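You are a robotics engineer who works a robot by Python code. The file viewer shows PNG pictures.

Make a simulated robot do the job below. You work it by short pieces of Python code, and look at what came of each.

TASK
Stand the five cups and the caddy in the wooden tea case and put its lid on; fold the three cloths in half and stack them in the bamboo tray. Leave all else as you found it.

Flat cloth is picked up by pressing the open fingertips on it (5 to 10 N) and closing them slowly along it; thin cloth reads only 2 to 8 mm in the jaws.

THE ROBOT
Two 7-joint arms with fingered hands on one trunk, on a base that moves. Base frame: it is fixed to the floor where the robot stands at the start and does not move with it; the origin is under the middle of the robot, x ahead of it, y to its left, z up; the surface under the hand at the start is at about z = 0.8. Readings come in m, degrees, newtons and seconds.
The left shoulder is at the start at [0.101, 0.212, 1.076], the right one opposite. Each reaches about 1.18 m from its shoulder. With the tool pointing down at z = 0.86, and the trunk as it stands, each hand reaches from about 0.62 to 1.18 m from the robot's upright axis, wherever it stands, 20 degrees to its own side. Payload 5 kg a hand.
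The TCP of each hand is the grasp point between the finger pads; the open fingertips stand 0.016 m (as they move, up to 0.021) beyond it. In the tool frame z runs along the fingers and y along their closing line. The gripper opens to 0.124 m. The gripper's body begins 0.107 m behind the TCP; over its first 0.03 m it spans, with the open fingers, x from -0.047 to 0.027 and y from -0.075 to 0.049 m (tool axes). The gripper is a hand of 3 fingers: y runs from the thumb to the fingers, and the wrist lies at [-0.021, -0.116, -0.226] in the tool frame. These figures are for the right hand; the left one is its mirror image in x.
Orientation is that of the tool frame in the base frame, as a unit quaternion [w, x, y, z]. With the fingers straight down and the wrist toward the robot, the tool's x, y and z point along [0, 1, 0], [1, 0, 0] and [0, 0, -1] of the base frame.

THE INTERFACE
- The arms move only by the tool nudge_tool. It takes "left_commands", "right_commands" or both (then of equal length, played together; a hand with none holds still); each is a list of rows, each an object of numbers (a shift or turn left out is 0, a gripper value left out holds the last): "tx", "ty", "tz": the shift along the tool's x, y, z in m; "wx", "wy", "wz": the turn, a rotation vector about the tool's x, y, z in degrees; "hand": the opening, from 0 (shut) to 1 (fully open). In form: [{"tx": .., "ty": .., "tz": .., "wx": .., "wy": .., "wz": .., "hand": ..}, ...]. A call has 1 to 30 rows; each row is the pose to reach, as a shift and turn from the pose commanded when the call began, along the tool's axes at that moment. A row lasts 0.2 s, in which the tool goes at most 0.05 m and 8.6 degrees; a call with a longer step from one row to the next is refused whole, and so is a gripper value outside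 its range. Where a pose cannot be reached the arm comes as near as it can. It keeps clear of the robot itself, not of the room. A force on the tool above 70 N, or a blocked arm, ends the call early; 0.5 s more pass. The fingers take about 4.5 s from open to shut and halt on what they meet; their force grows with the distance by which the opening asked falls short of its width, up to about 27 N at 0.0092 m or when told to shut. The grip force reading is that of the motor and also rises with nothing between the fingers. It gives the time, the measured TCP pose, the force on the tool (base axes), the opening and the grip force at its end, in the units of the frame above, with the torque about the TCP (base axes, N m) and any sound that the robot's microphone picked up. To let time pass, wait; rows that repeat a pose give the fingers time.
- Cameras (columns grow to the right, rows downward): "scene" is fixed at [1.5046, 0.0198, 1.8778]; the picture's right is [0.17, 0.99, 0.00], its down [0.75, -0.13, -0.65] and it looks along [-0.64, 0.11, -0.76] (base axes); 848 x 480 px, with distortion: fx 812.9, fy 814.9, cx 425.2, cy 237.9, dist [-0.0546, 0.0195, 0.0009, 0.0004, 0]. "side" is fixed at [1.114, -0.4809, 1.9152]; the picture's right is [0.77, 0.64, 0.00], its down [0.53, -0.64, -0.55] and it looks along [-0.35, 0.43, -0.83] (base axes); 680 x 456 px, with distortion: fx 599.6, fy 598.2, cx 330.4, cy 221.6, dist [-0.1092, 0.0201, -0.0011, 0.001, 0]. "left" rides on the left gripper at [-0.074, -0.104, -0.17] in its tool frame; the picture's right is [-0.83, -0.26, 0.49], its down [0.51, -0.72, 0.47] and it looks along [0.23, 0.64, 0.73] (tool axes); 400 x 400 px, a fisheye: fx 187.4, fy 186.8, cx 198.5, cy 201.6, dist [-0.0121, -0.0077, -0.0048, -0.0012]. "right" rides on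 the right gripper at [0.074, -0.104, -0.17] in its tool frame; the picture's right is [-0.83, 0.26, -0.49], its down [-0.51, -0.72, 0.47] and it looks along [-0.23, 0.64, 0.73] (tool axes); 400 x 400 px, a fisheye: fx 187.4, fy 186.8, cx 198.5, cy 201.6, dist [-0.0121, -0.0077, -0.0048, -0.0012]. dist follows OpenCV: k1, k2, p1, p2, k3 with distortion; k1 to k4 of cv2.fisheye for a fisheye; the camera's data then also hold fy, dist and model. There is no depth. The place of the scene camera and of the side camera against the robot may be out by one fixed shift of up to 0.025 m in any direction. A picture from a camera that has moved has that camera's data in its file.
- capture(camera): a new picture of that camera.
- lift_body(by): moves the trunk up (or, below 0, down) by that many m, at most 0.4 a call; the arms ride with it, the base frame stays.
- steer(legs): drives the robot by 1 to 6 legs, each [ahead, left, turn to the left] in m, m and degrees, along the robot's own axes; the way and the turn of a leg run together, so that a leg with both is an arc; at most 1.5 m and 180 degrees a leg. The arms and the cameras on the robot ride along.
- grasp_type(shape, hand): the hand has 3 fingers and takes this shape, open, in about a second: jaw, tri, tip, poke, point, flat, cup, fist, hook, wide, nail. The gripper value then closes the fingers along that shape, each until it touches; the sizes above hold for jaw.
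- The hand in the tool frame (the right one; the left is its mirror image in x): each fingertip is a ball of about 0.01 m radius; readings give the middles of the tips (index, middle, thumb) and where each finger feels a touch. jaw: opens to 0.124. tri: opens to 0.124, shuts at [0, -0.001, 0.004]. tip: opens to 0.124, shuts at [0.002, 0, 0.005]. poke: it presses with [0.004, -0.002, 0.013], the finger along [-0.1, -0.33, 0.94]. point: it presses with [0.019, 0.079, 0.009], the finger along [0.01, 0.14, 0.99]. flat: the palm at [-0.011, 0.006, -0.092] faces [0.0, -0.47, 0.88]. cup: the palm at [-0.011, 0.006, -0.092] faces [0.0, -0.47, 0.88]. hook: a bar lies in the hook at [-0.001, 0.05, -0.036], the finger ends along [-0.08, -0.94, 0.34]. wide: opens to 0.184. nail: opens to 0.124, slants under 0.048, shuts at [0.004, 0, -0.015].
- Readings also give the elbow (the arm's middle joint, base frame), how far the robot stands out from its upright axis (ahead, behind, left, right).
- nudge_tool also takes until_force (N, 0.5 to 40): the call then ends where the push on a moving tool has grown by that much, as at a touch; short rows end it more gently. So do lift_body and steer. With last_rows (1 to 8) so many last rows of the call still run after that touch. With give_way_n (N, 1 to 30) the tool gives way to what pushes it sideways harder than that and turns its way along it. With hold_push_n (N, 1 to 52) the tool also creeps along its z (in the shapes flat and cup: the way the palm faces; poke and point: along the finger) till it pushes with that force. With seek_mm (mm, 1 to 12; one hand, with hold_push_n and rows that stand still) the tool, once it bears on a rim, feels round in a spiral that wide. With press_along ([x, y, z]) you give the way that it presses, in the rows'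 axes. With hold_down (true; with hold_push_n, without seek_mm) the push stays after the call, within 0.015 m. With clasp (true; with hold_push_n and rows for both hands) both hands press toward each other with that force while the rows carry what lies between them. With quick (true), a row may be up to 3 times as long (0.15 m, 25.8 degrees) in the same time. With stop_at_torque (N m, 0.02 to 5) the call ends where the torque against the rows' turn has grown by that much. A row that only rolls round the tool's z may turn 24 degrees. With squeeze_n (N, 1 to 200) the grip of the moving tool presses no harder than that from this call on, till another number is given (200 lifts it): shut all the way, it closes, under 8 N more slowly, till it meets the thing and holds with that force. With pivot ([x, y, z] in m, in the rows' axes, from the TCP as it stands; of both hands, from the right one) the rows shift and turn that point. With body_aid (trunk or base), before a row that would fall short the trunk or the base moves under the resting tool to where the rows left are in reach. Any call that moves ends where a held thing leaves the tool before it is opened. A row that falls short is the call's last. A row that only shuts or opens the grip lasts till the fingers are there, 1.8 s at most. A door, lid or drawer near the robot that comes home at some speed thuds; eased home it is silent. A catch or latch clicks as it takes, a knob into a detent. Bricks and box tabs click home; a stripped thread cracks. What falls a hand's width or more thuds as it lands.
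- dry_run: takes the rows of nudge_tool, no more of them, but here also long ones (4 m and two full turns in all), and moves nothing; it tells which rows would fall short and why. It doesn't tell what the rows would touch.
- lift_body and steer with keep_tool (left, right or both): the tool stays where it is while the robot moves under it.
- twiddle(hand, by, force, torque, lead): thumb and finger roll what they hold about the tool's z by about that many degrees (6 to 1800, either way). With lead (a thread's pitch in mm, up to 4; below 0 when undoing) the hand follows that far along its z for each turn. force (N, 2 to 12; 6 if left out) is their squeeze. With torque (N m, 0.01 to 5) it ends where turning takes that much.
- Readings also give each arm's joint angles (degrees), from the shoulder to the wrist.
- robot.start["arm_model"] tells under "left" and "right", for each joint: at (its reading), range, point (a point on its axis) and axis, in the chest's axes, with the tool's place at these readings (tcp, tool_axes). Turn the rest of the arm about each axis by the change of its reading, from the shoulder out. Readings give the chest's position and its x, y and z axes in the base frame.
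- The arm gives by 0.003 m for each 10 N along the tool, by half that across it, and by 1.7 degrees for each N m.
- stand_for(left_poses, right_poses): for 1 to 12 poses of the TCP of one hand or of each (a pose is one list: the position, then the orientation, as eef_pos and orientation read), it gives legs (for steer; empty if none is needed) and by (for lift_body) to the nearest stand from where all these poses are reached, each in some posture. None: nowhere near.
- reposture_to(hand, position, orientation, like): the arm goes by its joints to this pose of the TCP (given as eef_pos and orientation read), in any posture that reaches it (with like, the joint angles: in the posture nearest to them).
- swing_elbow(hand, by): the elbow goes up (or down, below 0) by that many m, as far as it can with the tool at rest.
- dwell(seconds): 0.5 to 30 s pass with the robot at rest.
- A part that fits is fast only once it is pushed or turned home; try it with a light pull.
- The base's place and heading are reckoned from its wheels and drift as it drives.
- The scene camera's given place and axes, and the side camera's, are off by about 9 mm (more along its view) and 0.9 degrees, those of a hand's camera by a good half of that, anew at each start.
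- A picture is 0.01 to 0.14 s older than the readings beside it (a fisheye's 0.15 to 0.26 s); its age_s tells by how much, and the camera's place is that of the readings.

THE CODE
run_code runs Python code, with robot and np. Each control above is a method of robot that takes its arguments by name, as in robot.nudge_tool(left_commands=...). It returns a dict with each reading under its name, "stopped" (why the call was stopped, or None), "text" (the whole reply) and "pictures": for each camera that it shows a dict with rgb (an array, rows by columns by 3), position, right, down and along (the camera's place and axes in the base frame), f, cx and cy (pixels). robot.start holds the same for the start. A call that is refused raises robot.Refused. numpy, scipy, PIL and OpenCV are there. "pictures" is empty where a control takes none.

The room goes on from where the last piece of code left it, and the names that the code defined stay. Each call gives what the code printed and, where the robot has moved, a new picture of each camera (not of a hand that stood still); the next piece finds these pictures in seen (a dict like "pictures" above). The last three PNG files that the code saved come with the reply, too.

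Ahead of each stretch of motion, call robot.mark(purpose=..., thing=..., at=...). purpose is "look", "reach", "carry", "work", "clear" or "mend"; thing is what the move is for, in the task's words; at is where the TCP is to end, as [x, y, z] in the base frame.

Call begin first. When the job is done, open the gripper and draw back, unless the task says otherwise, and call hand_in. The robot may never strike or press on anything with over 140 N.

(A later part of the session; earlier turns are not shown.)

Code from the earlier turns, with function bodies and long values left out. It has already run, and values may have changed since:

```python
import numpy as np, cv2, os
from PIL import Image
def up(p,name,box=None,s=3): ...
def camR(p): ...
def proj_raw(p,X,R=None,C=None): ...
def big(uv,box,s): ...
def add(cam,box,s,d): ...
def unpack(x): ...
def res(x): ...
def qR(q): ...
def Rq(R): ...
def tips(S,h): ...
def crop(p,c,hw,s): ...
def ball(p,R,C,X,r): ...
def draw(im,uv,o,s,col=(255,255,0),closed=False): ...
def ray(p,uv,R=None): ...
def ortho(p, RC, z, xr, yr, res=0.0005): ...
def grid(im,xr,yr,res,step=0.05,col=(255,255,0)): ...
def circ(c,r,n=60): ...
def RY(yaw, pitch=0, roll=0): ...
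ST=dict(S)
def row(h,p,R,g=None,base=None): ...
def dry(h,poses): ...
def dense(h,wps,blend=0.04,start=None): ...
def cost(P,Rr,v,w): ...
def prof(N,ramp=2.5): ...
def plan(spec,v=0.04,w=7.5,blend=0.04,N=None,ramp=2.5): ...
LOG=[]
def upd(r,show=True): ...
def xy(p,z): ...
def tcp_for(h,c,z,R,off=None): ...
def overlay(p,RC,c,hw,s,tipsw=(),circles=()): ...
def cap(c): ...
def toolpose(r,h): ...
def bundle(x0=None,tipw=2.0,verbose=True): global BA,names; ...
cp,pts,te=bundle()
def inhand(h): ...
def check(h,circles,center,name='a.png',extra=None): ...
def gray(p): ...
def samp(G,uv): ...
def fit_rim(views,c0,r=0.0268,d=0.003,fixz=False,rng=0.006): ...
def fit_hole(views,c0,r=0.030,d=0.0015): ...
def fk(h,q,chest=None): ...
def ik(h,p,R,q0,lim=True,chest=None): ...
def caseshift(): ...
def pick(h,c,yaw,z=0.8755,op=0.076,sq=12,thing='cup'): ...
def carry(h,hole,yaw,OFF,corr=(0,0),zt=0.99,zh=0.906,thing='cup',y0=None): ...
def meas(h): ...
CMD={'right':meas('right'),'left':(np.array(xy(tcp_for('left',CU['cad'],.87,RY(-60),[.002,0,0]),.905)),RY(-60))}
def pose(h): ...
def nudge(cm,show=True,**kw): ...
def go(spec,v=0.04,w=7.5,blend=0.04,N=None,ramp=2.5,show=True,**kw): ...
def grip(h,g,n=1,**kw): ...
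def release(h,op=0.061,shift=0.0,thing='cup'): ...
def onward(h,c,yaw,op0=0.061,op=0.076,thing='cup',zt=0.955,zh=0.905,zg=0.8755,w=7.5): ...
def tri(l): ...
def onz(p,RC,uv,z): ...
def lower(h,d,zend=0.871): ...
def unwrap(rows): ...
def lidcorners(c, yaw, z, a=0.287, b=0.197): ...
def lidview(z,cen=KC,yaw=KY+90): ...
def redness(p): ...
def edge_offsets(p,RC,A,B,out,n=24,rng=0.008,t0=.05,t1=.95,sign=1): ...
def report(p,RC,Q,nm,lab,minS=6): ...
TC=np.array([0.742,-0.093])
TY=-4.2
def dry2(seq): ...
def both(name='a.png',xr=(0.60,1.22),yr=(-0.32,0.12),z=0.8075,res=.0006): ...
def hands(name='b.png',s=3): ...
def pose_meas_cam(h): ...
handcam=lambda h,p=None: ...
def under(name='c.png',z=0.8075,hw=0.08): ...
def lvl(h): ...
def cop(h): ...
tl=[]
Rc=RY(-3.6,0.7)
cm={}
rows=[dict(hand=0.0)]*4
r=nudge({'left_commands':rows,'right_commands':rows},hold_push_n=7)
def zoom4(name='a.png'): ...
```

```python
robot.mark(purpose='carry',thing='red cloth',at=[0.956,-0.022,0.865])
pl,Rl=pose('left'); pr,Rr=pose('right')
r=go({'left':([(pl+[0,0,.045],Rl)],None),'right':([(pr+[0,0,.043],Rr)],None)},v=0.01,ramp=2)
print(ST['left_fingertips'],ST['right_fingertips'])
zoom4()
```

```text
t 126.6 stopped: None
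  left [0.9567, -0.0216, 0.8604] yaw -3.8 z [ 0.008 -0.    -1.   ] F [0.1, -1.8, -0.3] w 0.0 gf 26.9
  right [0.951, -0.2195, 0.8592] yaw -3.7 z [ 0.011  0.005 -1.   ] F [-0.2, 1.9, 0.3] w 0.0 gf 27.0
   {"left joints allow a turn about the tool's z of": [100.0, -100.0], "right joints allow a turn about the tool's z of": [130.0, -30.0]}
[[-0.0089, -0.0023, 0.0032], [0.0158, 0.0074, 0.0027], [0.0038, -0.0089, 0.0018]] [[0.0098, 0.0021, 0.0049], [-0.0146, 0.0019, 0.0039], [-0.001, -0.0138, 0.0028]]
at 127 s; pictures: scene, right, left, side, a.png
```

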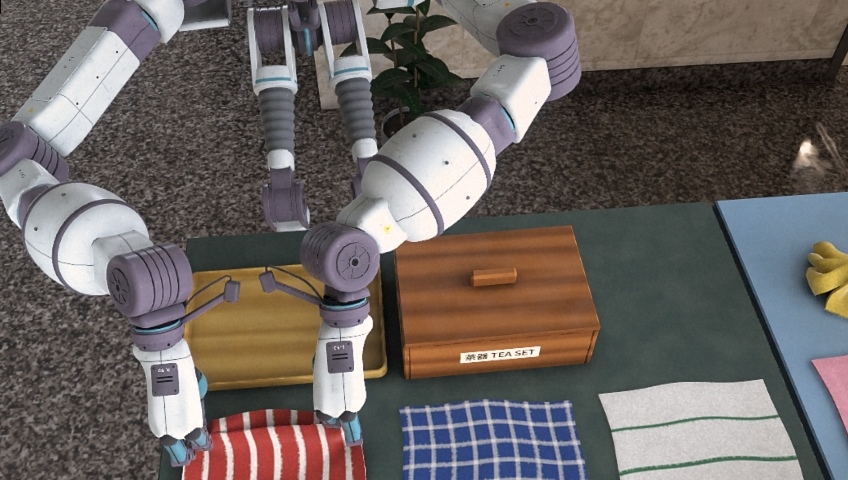

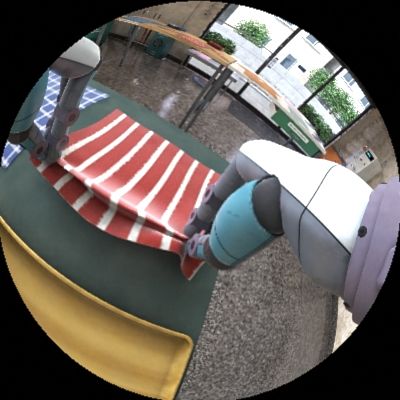

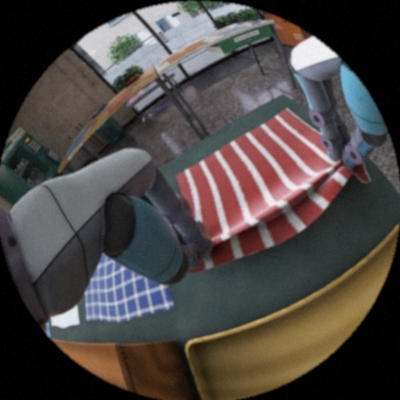

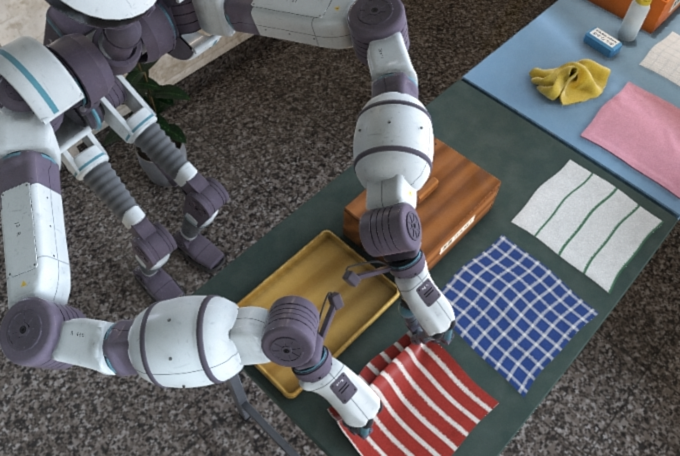

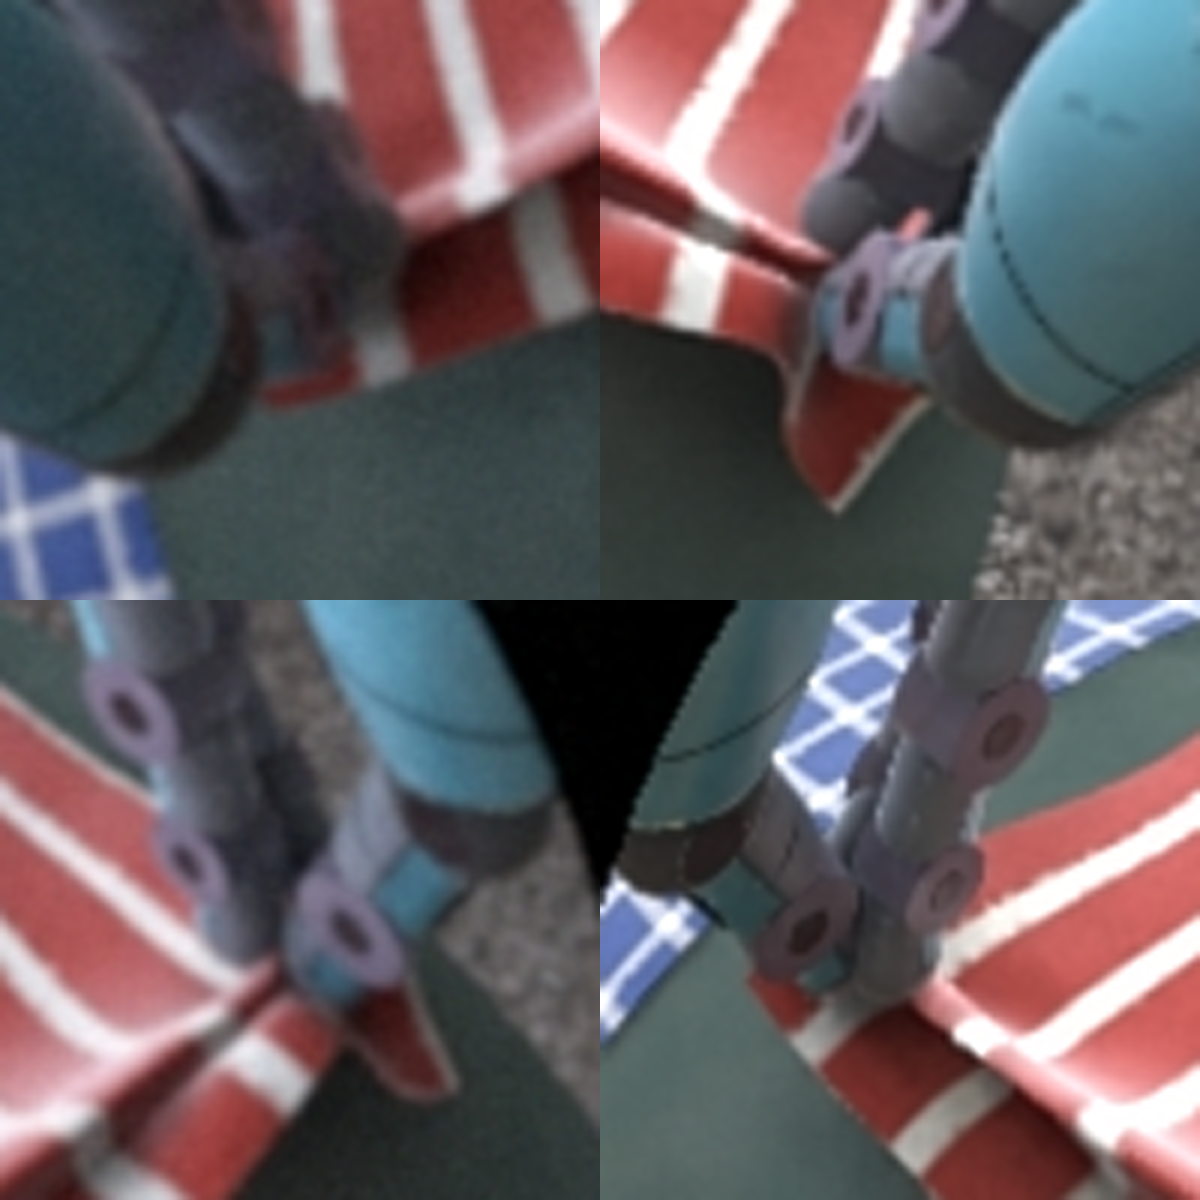

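```python
for h in('left','right'): CMD[h]=(meas(h)[0],RY(-3.6,0.7))
D=np.linalg.norm(meas('left')[0][:2]-meas('right')[0][:2])-0.0015
def pair(u,z,psi=TY,v=0.0015,dz=0.0,pitch=0.7,du=0.0):
    """u: along the tray's short axis from its centre, v: along its long axis"""
    a=np.radians(TY); e1=np.array([np.cos(a),np.sin(a)]); e2=np.array([-e1[1],e1[0]])
    M=TC+u*e1+v*e2; b=np.radians(psi); n=np.array([-np.sin(b),np.cos(b)])
    R=RY(TY,pitch)
    return (np.array([*(M+n*D/2),z+dz/2]),R),(np.array([*(M-n*D/2),z-dz/2]),R)
def go2(ws,op=None,**kw):
    return go({'left':([w[0] for w in ws],op),'right':([w[1] for w in ws],op)},**kw)
def uv_of(p):
    a=np.radians(TY); d=np.array(p)[...,:2]-TC; return np.stack([d@[np.cos(a),np.sin(a)],d@[-np.sin(a),np.cos(a)]],-1)
print(D,uv_of(meas('left')[0]),uv_of(meas('right')[0]))
ws=[pair(0.19,1.055,-2.5,v=-0.006),pair(-0.05,1.055)]
robot.mark(purpose='carry',thing='red cloth',at=ws[-1][0][0].tolist())
r=go2(ws,v=0.022,blend=.06,ramp=4)
up(cap('side'),'a.png',(170,150,450,420),4)
up(cap('scene'),'b.png',(130,60,450,420),3)
```

```text
0.19648206989523065 [0.20889421 0.08693249] [ 0.21770336 -0.1108535 ]
t 131.9 stopped: None
  left [0.6991, 0.0106, 1.0548] yaw -4.3 z [ 0.013 -0.005 -1.   ] F [0.1, -1.7, -0.3] w 0.0 gf 27.0
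  right [0.6853, -0.1868, 1.0552] yaw -4.1 z [ 0.013  0.004 -1.   ] F [0.0, 1.3, 0.2] w 0.0 gf 27.0
   {"left joints allow a turn about the tool's z of": [220.0, -120.0], "right joints allow a turn about the tool's z of": [300.0, -50.0]}
at 133 s; pictures: scene, right, left, side, a.png, b.png
```

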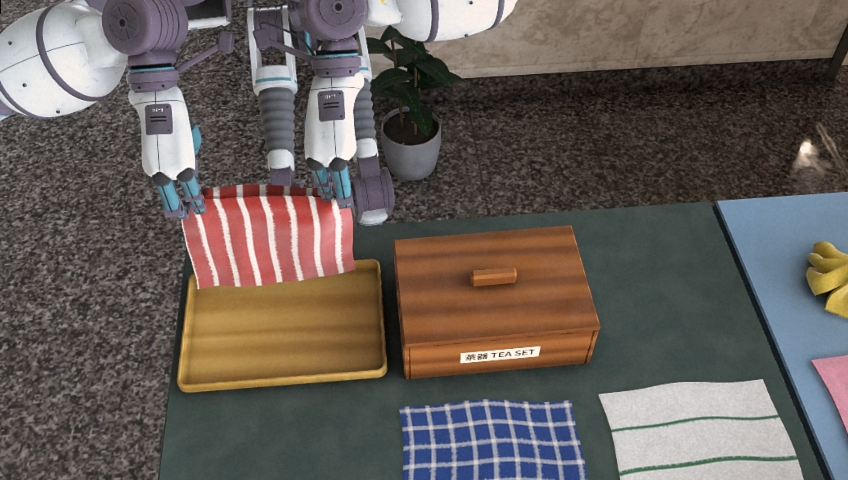

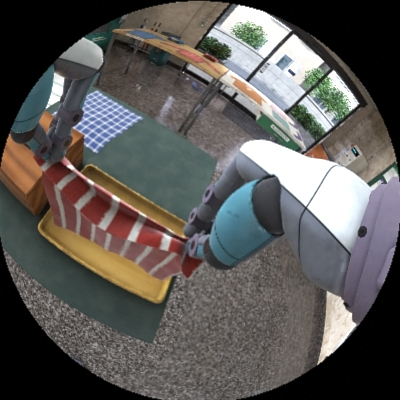

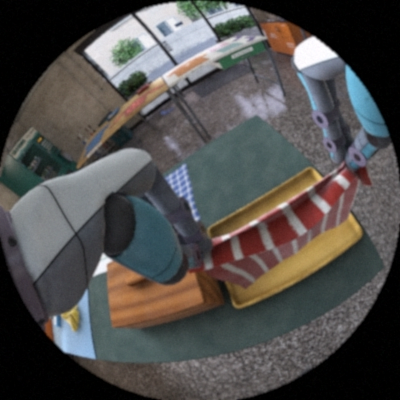

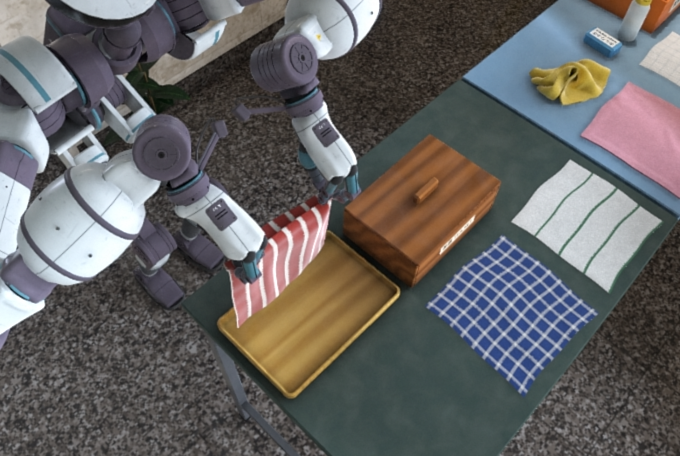

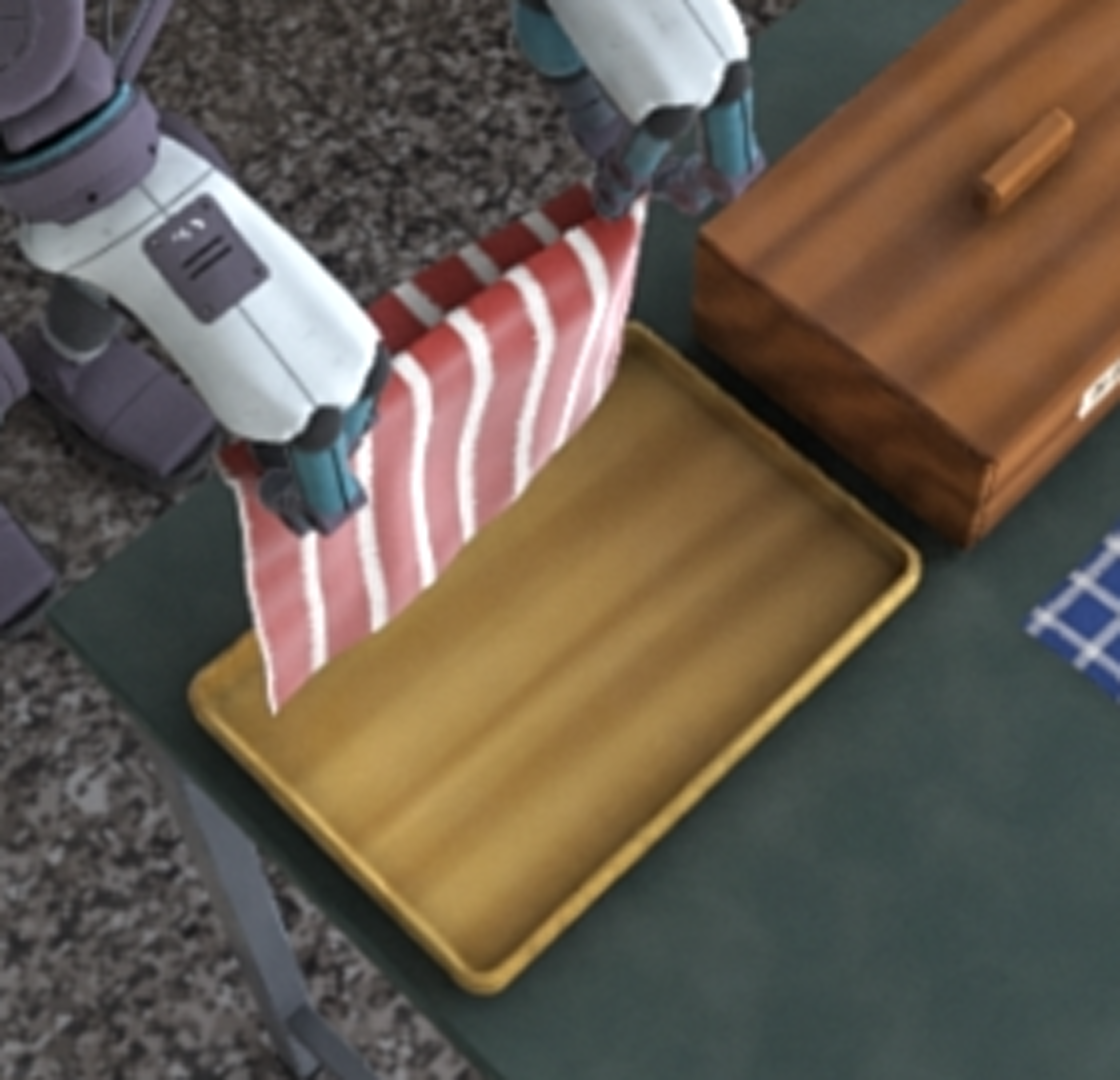

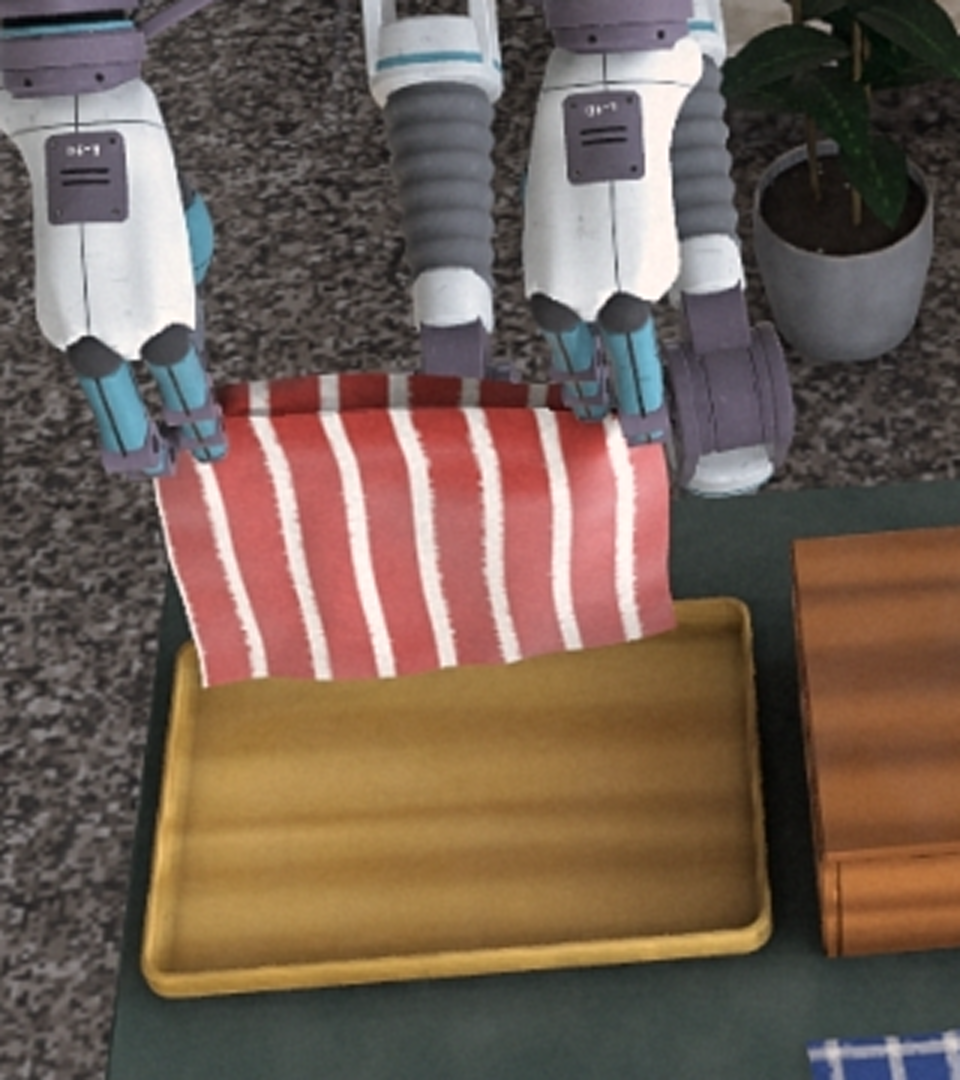

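```python
sc,sd=cap('scene'),cap('side')
for a,b in (((204,687),(274,712)),((260,677),(319,667)),((322,680),(379,627)),((387,677),(428,584)),((448,666),(467,541)),((513,661),(521,495)),((573,649),(560,445))):
    X,e=tri([(sc,cp['scene'],big(a,(130,60),3)),(sd,cp['side'],big(b,(170,150),4))]); print(X.round(3),uv_of(X).round(3),e)
X=onz(sc,cp['scene'],big((676,627),(130,60),3),0.86)[0]; print(X,uv_of(X))
hands()
```

```text
[ 0.674 -0.224  0.846] [-0.058 -0.136] [array([-0.,  0.]), array([-0., -0.])]
[ 0.675 -0.194  0.85 ] [-0.059 -0.105] [array([-0.1,  0.1]), array([-0. , -0.1])]
[ 0.684 -0.16   0.852] [-0.053 -0.071] [array([ 0.1, -0.2]), array([0. , 0.2])]
[ 0.685 -0.126  0.848] [-0.055 -0.037] [array([ 0.1, -0.3]), array([0. , 0.2])]
[ 0.682 -0.094  0.846] [-0.06  -0.005] [array([-0.1,  0.2]), array([-0. , -0.1])]
[ 0.687 -0.058  0.85 ] [-0.058  0.03 ] [array([ 0.1, -0.1]), array([0. , 0.1])]
[ 0.684 -0.025  0.852] [-0.062  0.063] [array([ 0.4, -0.8]), array([0.1, 0.7])]
[0.68703242 0.03033715 0.86      ] [-0.06385295  0.1189802 ]
at 133 s; pictures: b.png
```

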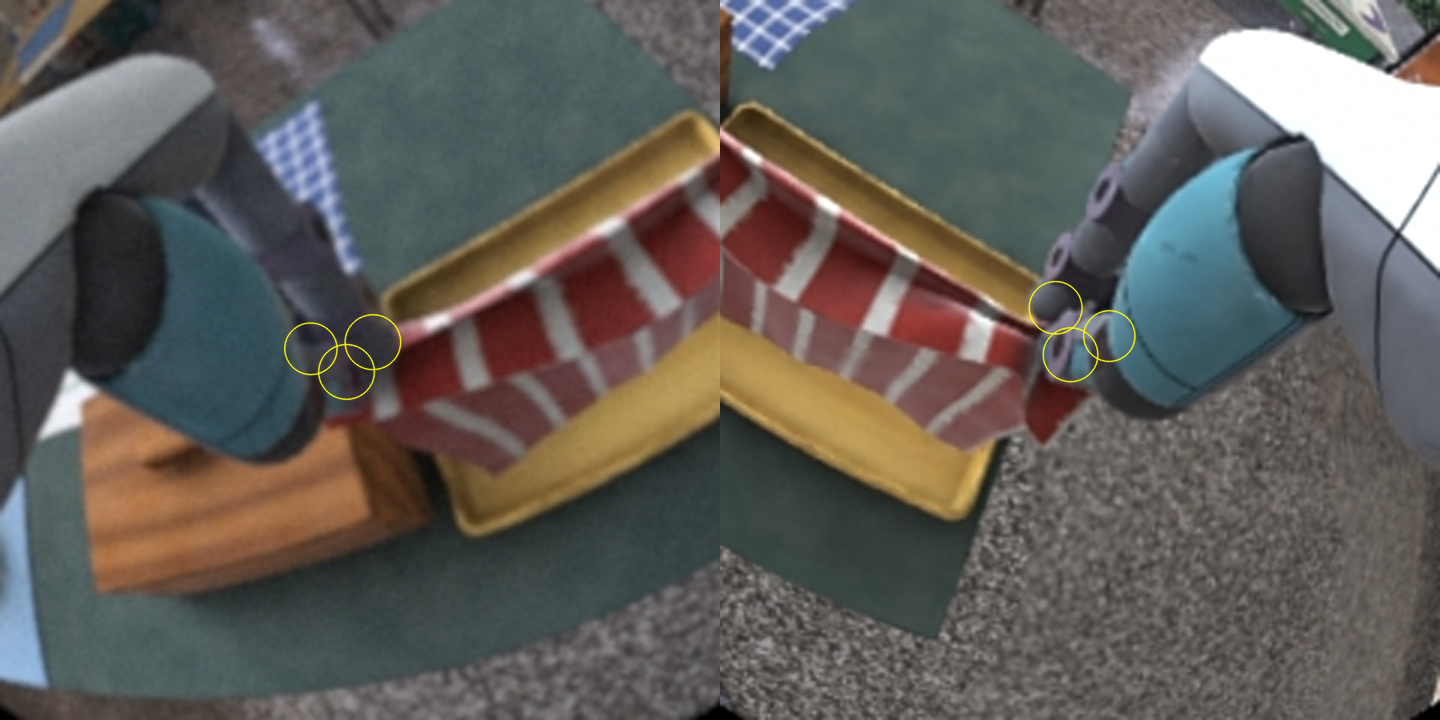

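```python
V0=0.0095; DZ=-0.004
ws=[pair(-0.062,1.024,v=V0,dz=DZ),pair(-0.038,1.010,v=V0,dz=DZ),pair(0.082,0.885,v=V0,dz=DZ)]
robot.mark(purpose='work',thing='red cloth',at=ws[-1][0][0].tolist())
r=go2(ws,v=0.012,blend=.012,ramp=3)
def trayview(name='a.png',z=0.815,cs=('scene','side','left','right'),res=.0005):
    a=np.radians(TY); e1=np.array([np.cos(a),np.sin(a)]); e2=np.array([-e1[1],e1[0]])
    us=np.arange(.13,-.13,-res); vs=np.arange(.175,-.175,-res); U,Vv=np.meshgrid(us,vs,indexing='ij')
    W=np.c_[TC+U.reshape(-1,1)*e1+Vv.reshape(-1,1)*e2,np.full(U.size,z)]; ims=[]
    for c in cs:
        p,RC=(cap(c),cp[c]) if c in('scene','side') else handcam(c)
        uv=proj_raw(p,W,*RC).astype(np.float32)
        im=cv2.remap(p['rgb'],uv[:,0].reshape(U.shape),uv[:,1].reshape(U.shape),cv2.INTER_CUBIC)
        ims.append(grid(im,(-.13,.13),(-.175,.175),res))
    if len(ims)==4: im=np.vstack([np.hstack(ims[:2]),np.hstack(ims[2:])])
    else: im=np.vstack(ims)
    Image.fromarray(im).save(name)
trayview()
up(cap('side'),'b.png',(200,200,440,420),4)
```

```text
t 137.7 stopped: None
  left [0.8316, 0.0082, 0.8828] yaw -4.3 z [ 0.013 -0.005 -1.   ] F [0.1, -1.3, 0.2] w 0.0 gf 26.9
  right [0.8173, -0.1881, 0.8873] yaw -4.3 z [ 0.012  0.005 -1.   ] F [-0.3, 1.3, 0.3] w 0.0 gf 27.3
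   {"left joints allow a turn about the tool's z of": [210.0, -130.0], "right joints allow a turn about the tool's z of": [310.0, -40.0]}
at 138 s; pictures: scene, right, left, side, a.png, b.png
```

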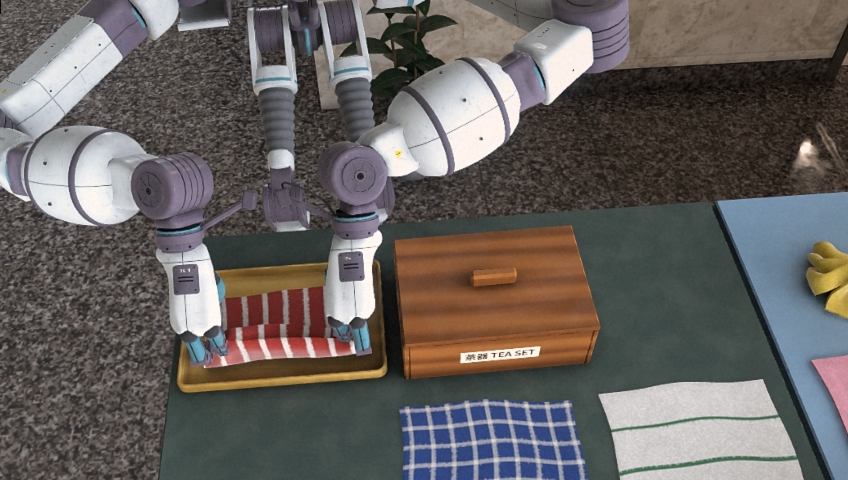

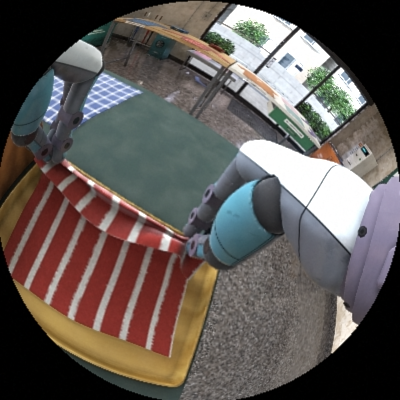

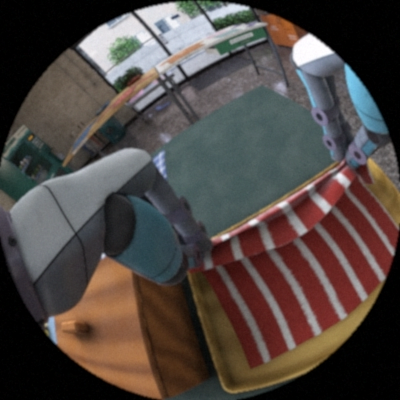

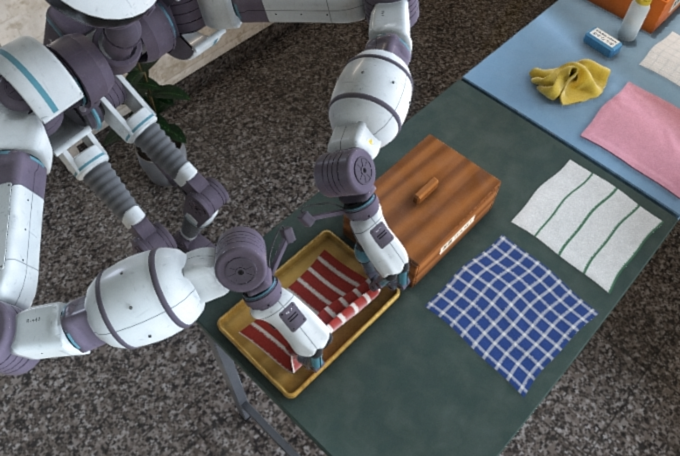

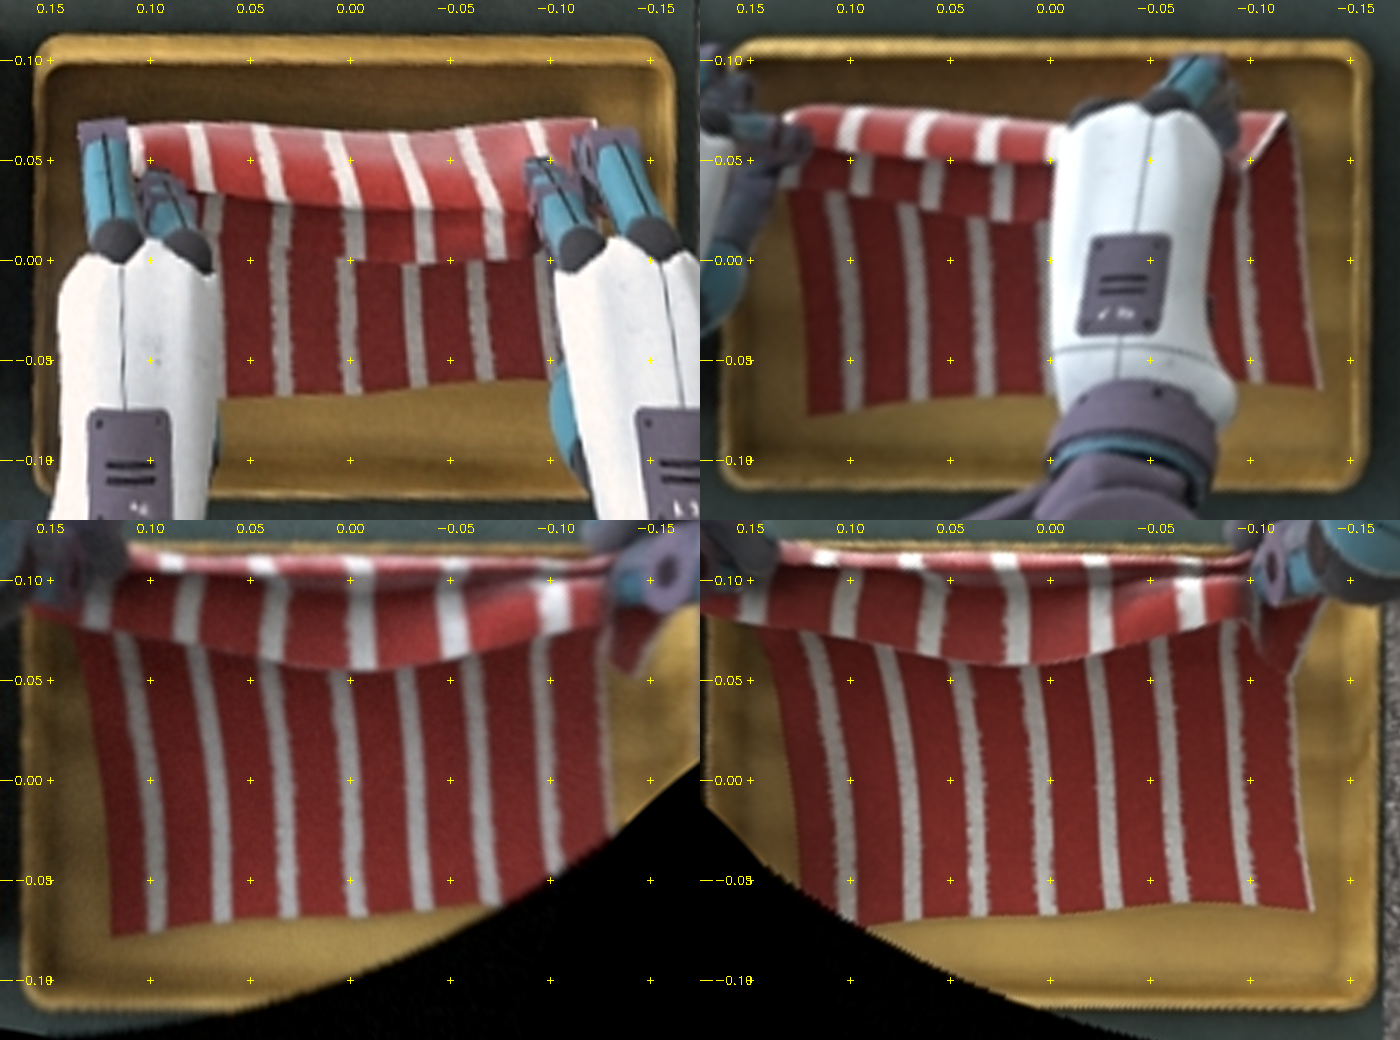

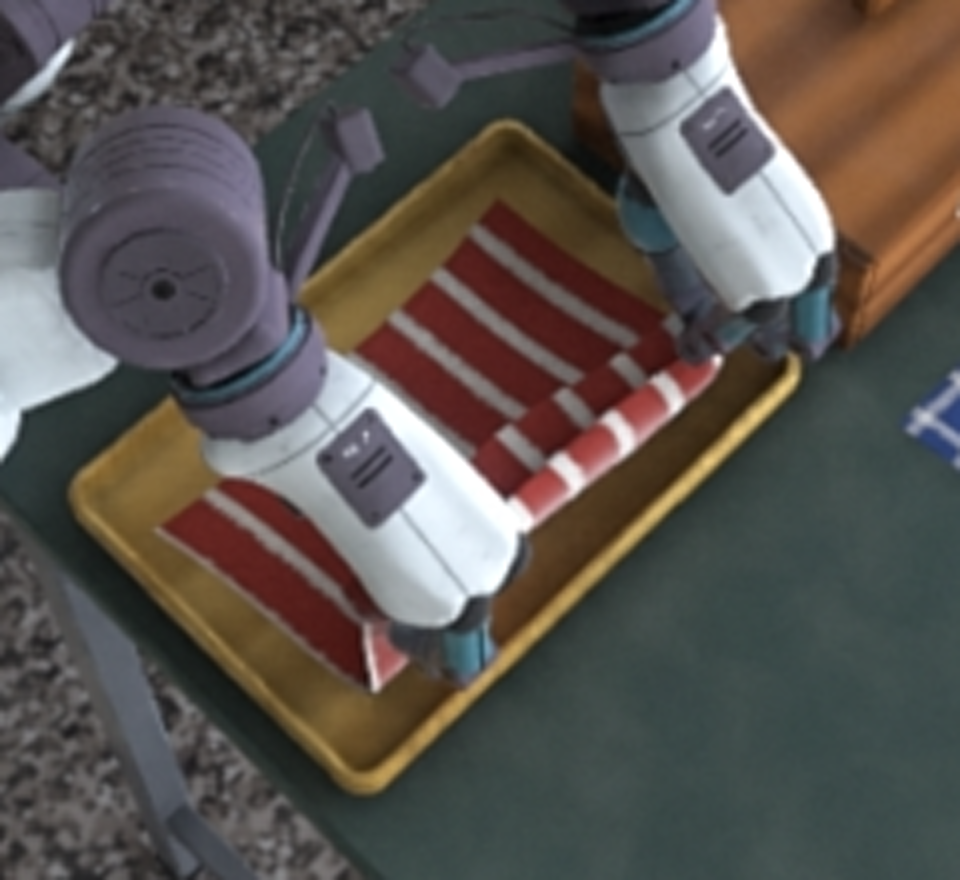

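```python
ws=[pair(0.045,0.878,TY+1.5,v=V0-.002,dz=-.002),pair(0.003,0.858,TY+3,v=V0-.005,dz=-.001),pair(-0.017,0.838,TY+3.5,v=V0-.007,dz=-.001)]
robot.mark(purpose='work',thing='red cloth',at=ws[-1][0][0].tolist())
r=go2(ws,v=0.011,blend=.02,ramp=2.5)
trayview(z=0.82)
up(cap('side'),'b.png',(200,200,440,420),4)
```

```text
t 140.6 stopped: None
  left [0.7267, 0.0088, 0.8382] yaw -4.2 z [ 0.015 -0.002 -1.   ] F [0.1, -1.3, 0.1] w 0.0 gf 26.6
  right [0.7236, -0.1883, 0.8395] yaw -4.3 z [ 0.012  0.005 -1.   ] F [-0.2, 1.4, 0.5] w 0.0 gf 27.4
   {"left joints allow a turn about the tool's z of": [230.0, -100.0], "right joints allow a turn about the tool's z of": [300.0, -50.0]}
at 141 s; pictures: scene, right, left, side, a.png, b.png
```

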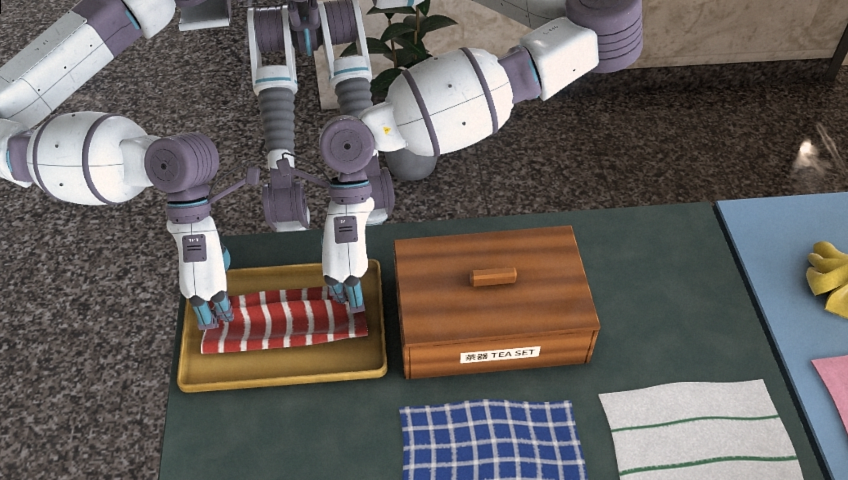

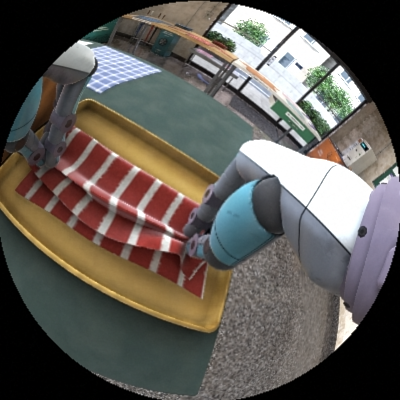

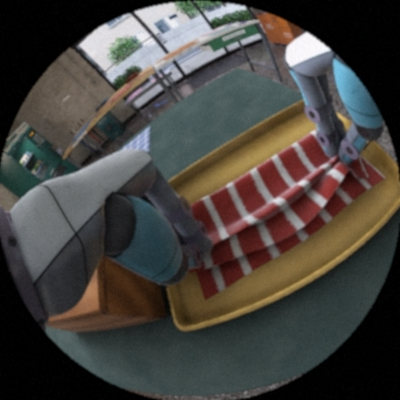

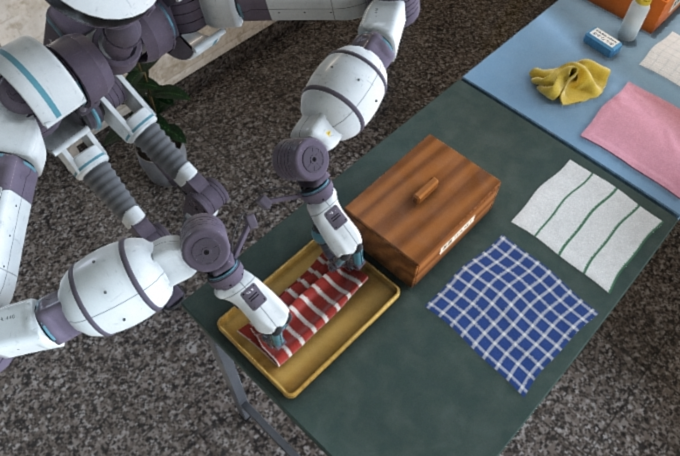

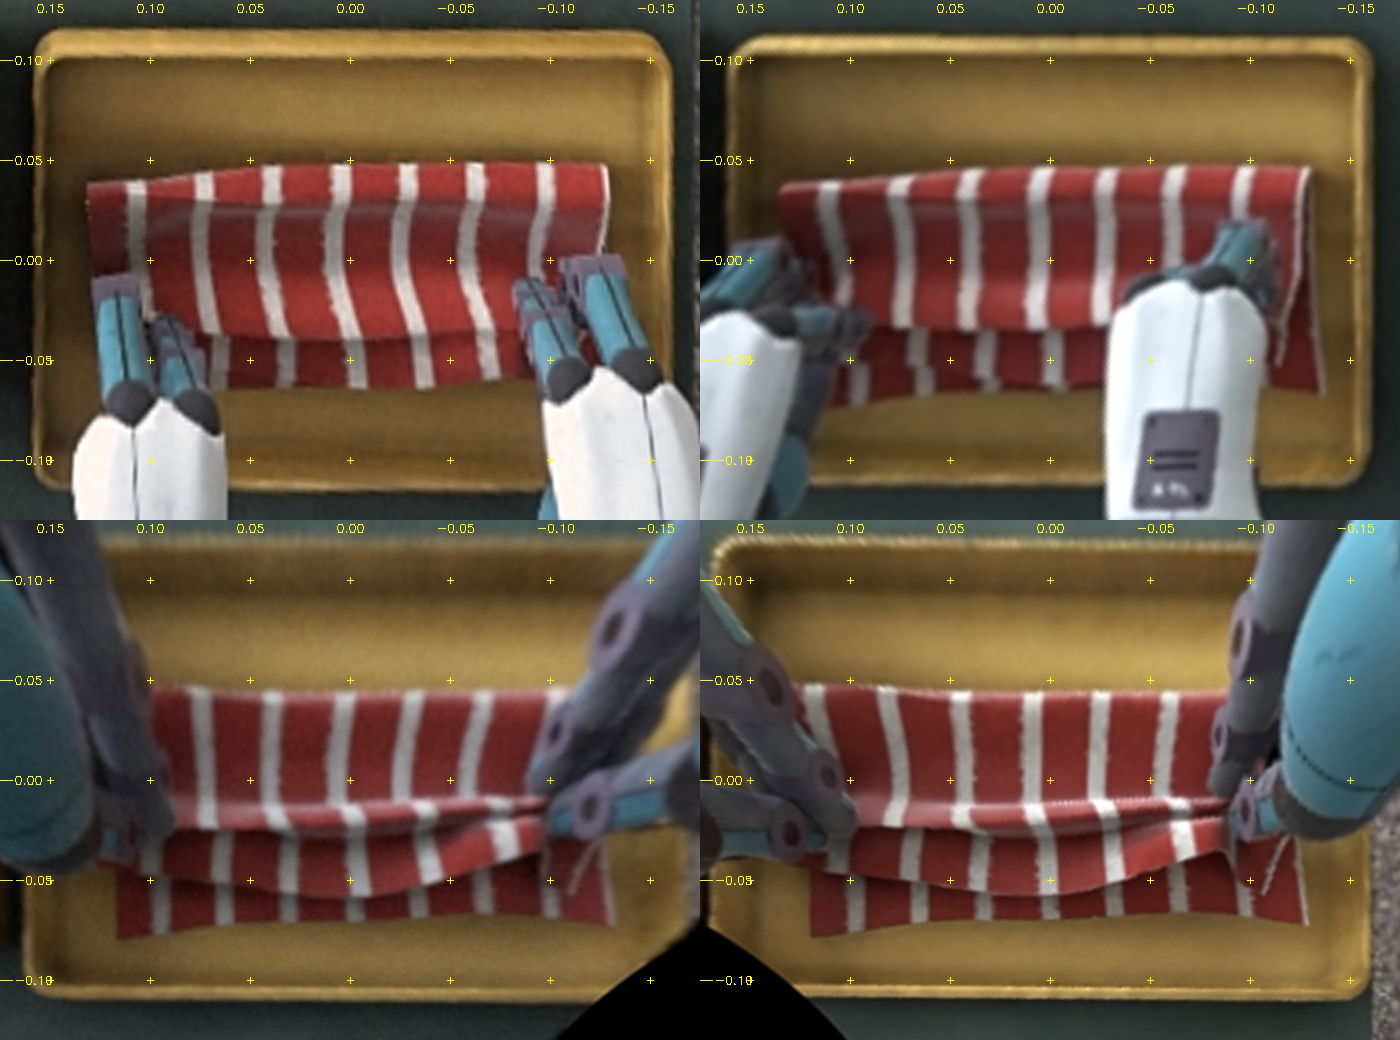

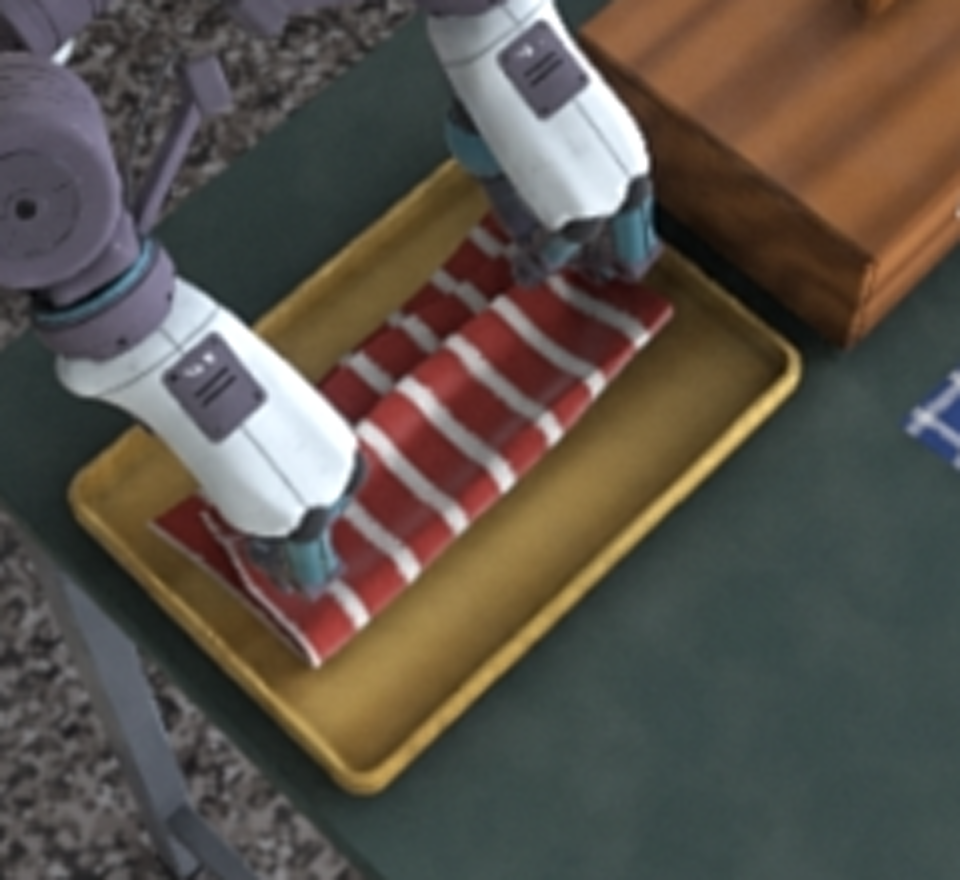

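```python
ws=[pair(-0.014,0.8312,TY+3.5,v=V0-.007,dz=-.0015,pitch=0.5)]
robot.mark(purpose='clear',thing='red cloth',at=ws[-1][0][0].tolist())
cm=plan({'left':([ws[0][0]],None),'right':([ws[0][1]],None)},N=2,ramp=1)
for k in cm: cm[k]+= [dict(cm[k][-1],hand=0.034/0.124)]*2
r=nudge(cm)
print(ST['left_fingertips'],ST['right_fingertips'])
trayview(z=0.818)
```

```text
t 142.6 stopped: None
  left [0.7291, 0.0086, 0.8303] yaw -4.2 z [ 0.006 -0.003 -1.   ] F [0.2, 0.1, 0.1] w 0.034 gf 0.0
  right [0.7269, -0.1885, 0.8324] yaw -4.3 z [ 0.012  0.005 -1.   ] F [0.0, 0.0, 0.7] w 0.035 gf 0.0
   {'left_mean force': [0.14, 0.14, 0.1], 'right_mean force': [-0.25, 0.02, 0.55], "left joints allow a turn about the tool's z of": [230.0, -50.0], "right joints allow a turn about the tool's z of": [300.0, -50.0]}
[[-0.0078, 0.0275, 0.0055], [0.016, 0.027, 0.004], [0.0003, -0.0279, 0.0038]] [[0.0089, 0.0265, 0.0036], [-0.015, 0.0266, 0.0053], [0.0003, -0.0274, 0.0047]]
at 143 s; pictures: scene, right, left, side, a.png
```

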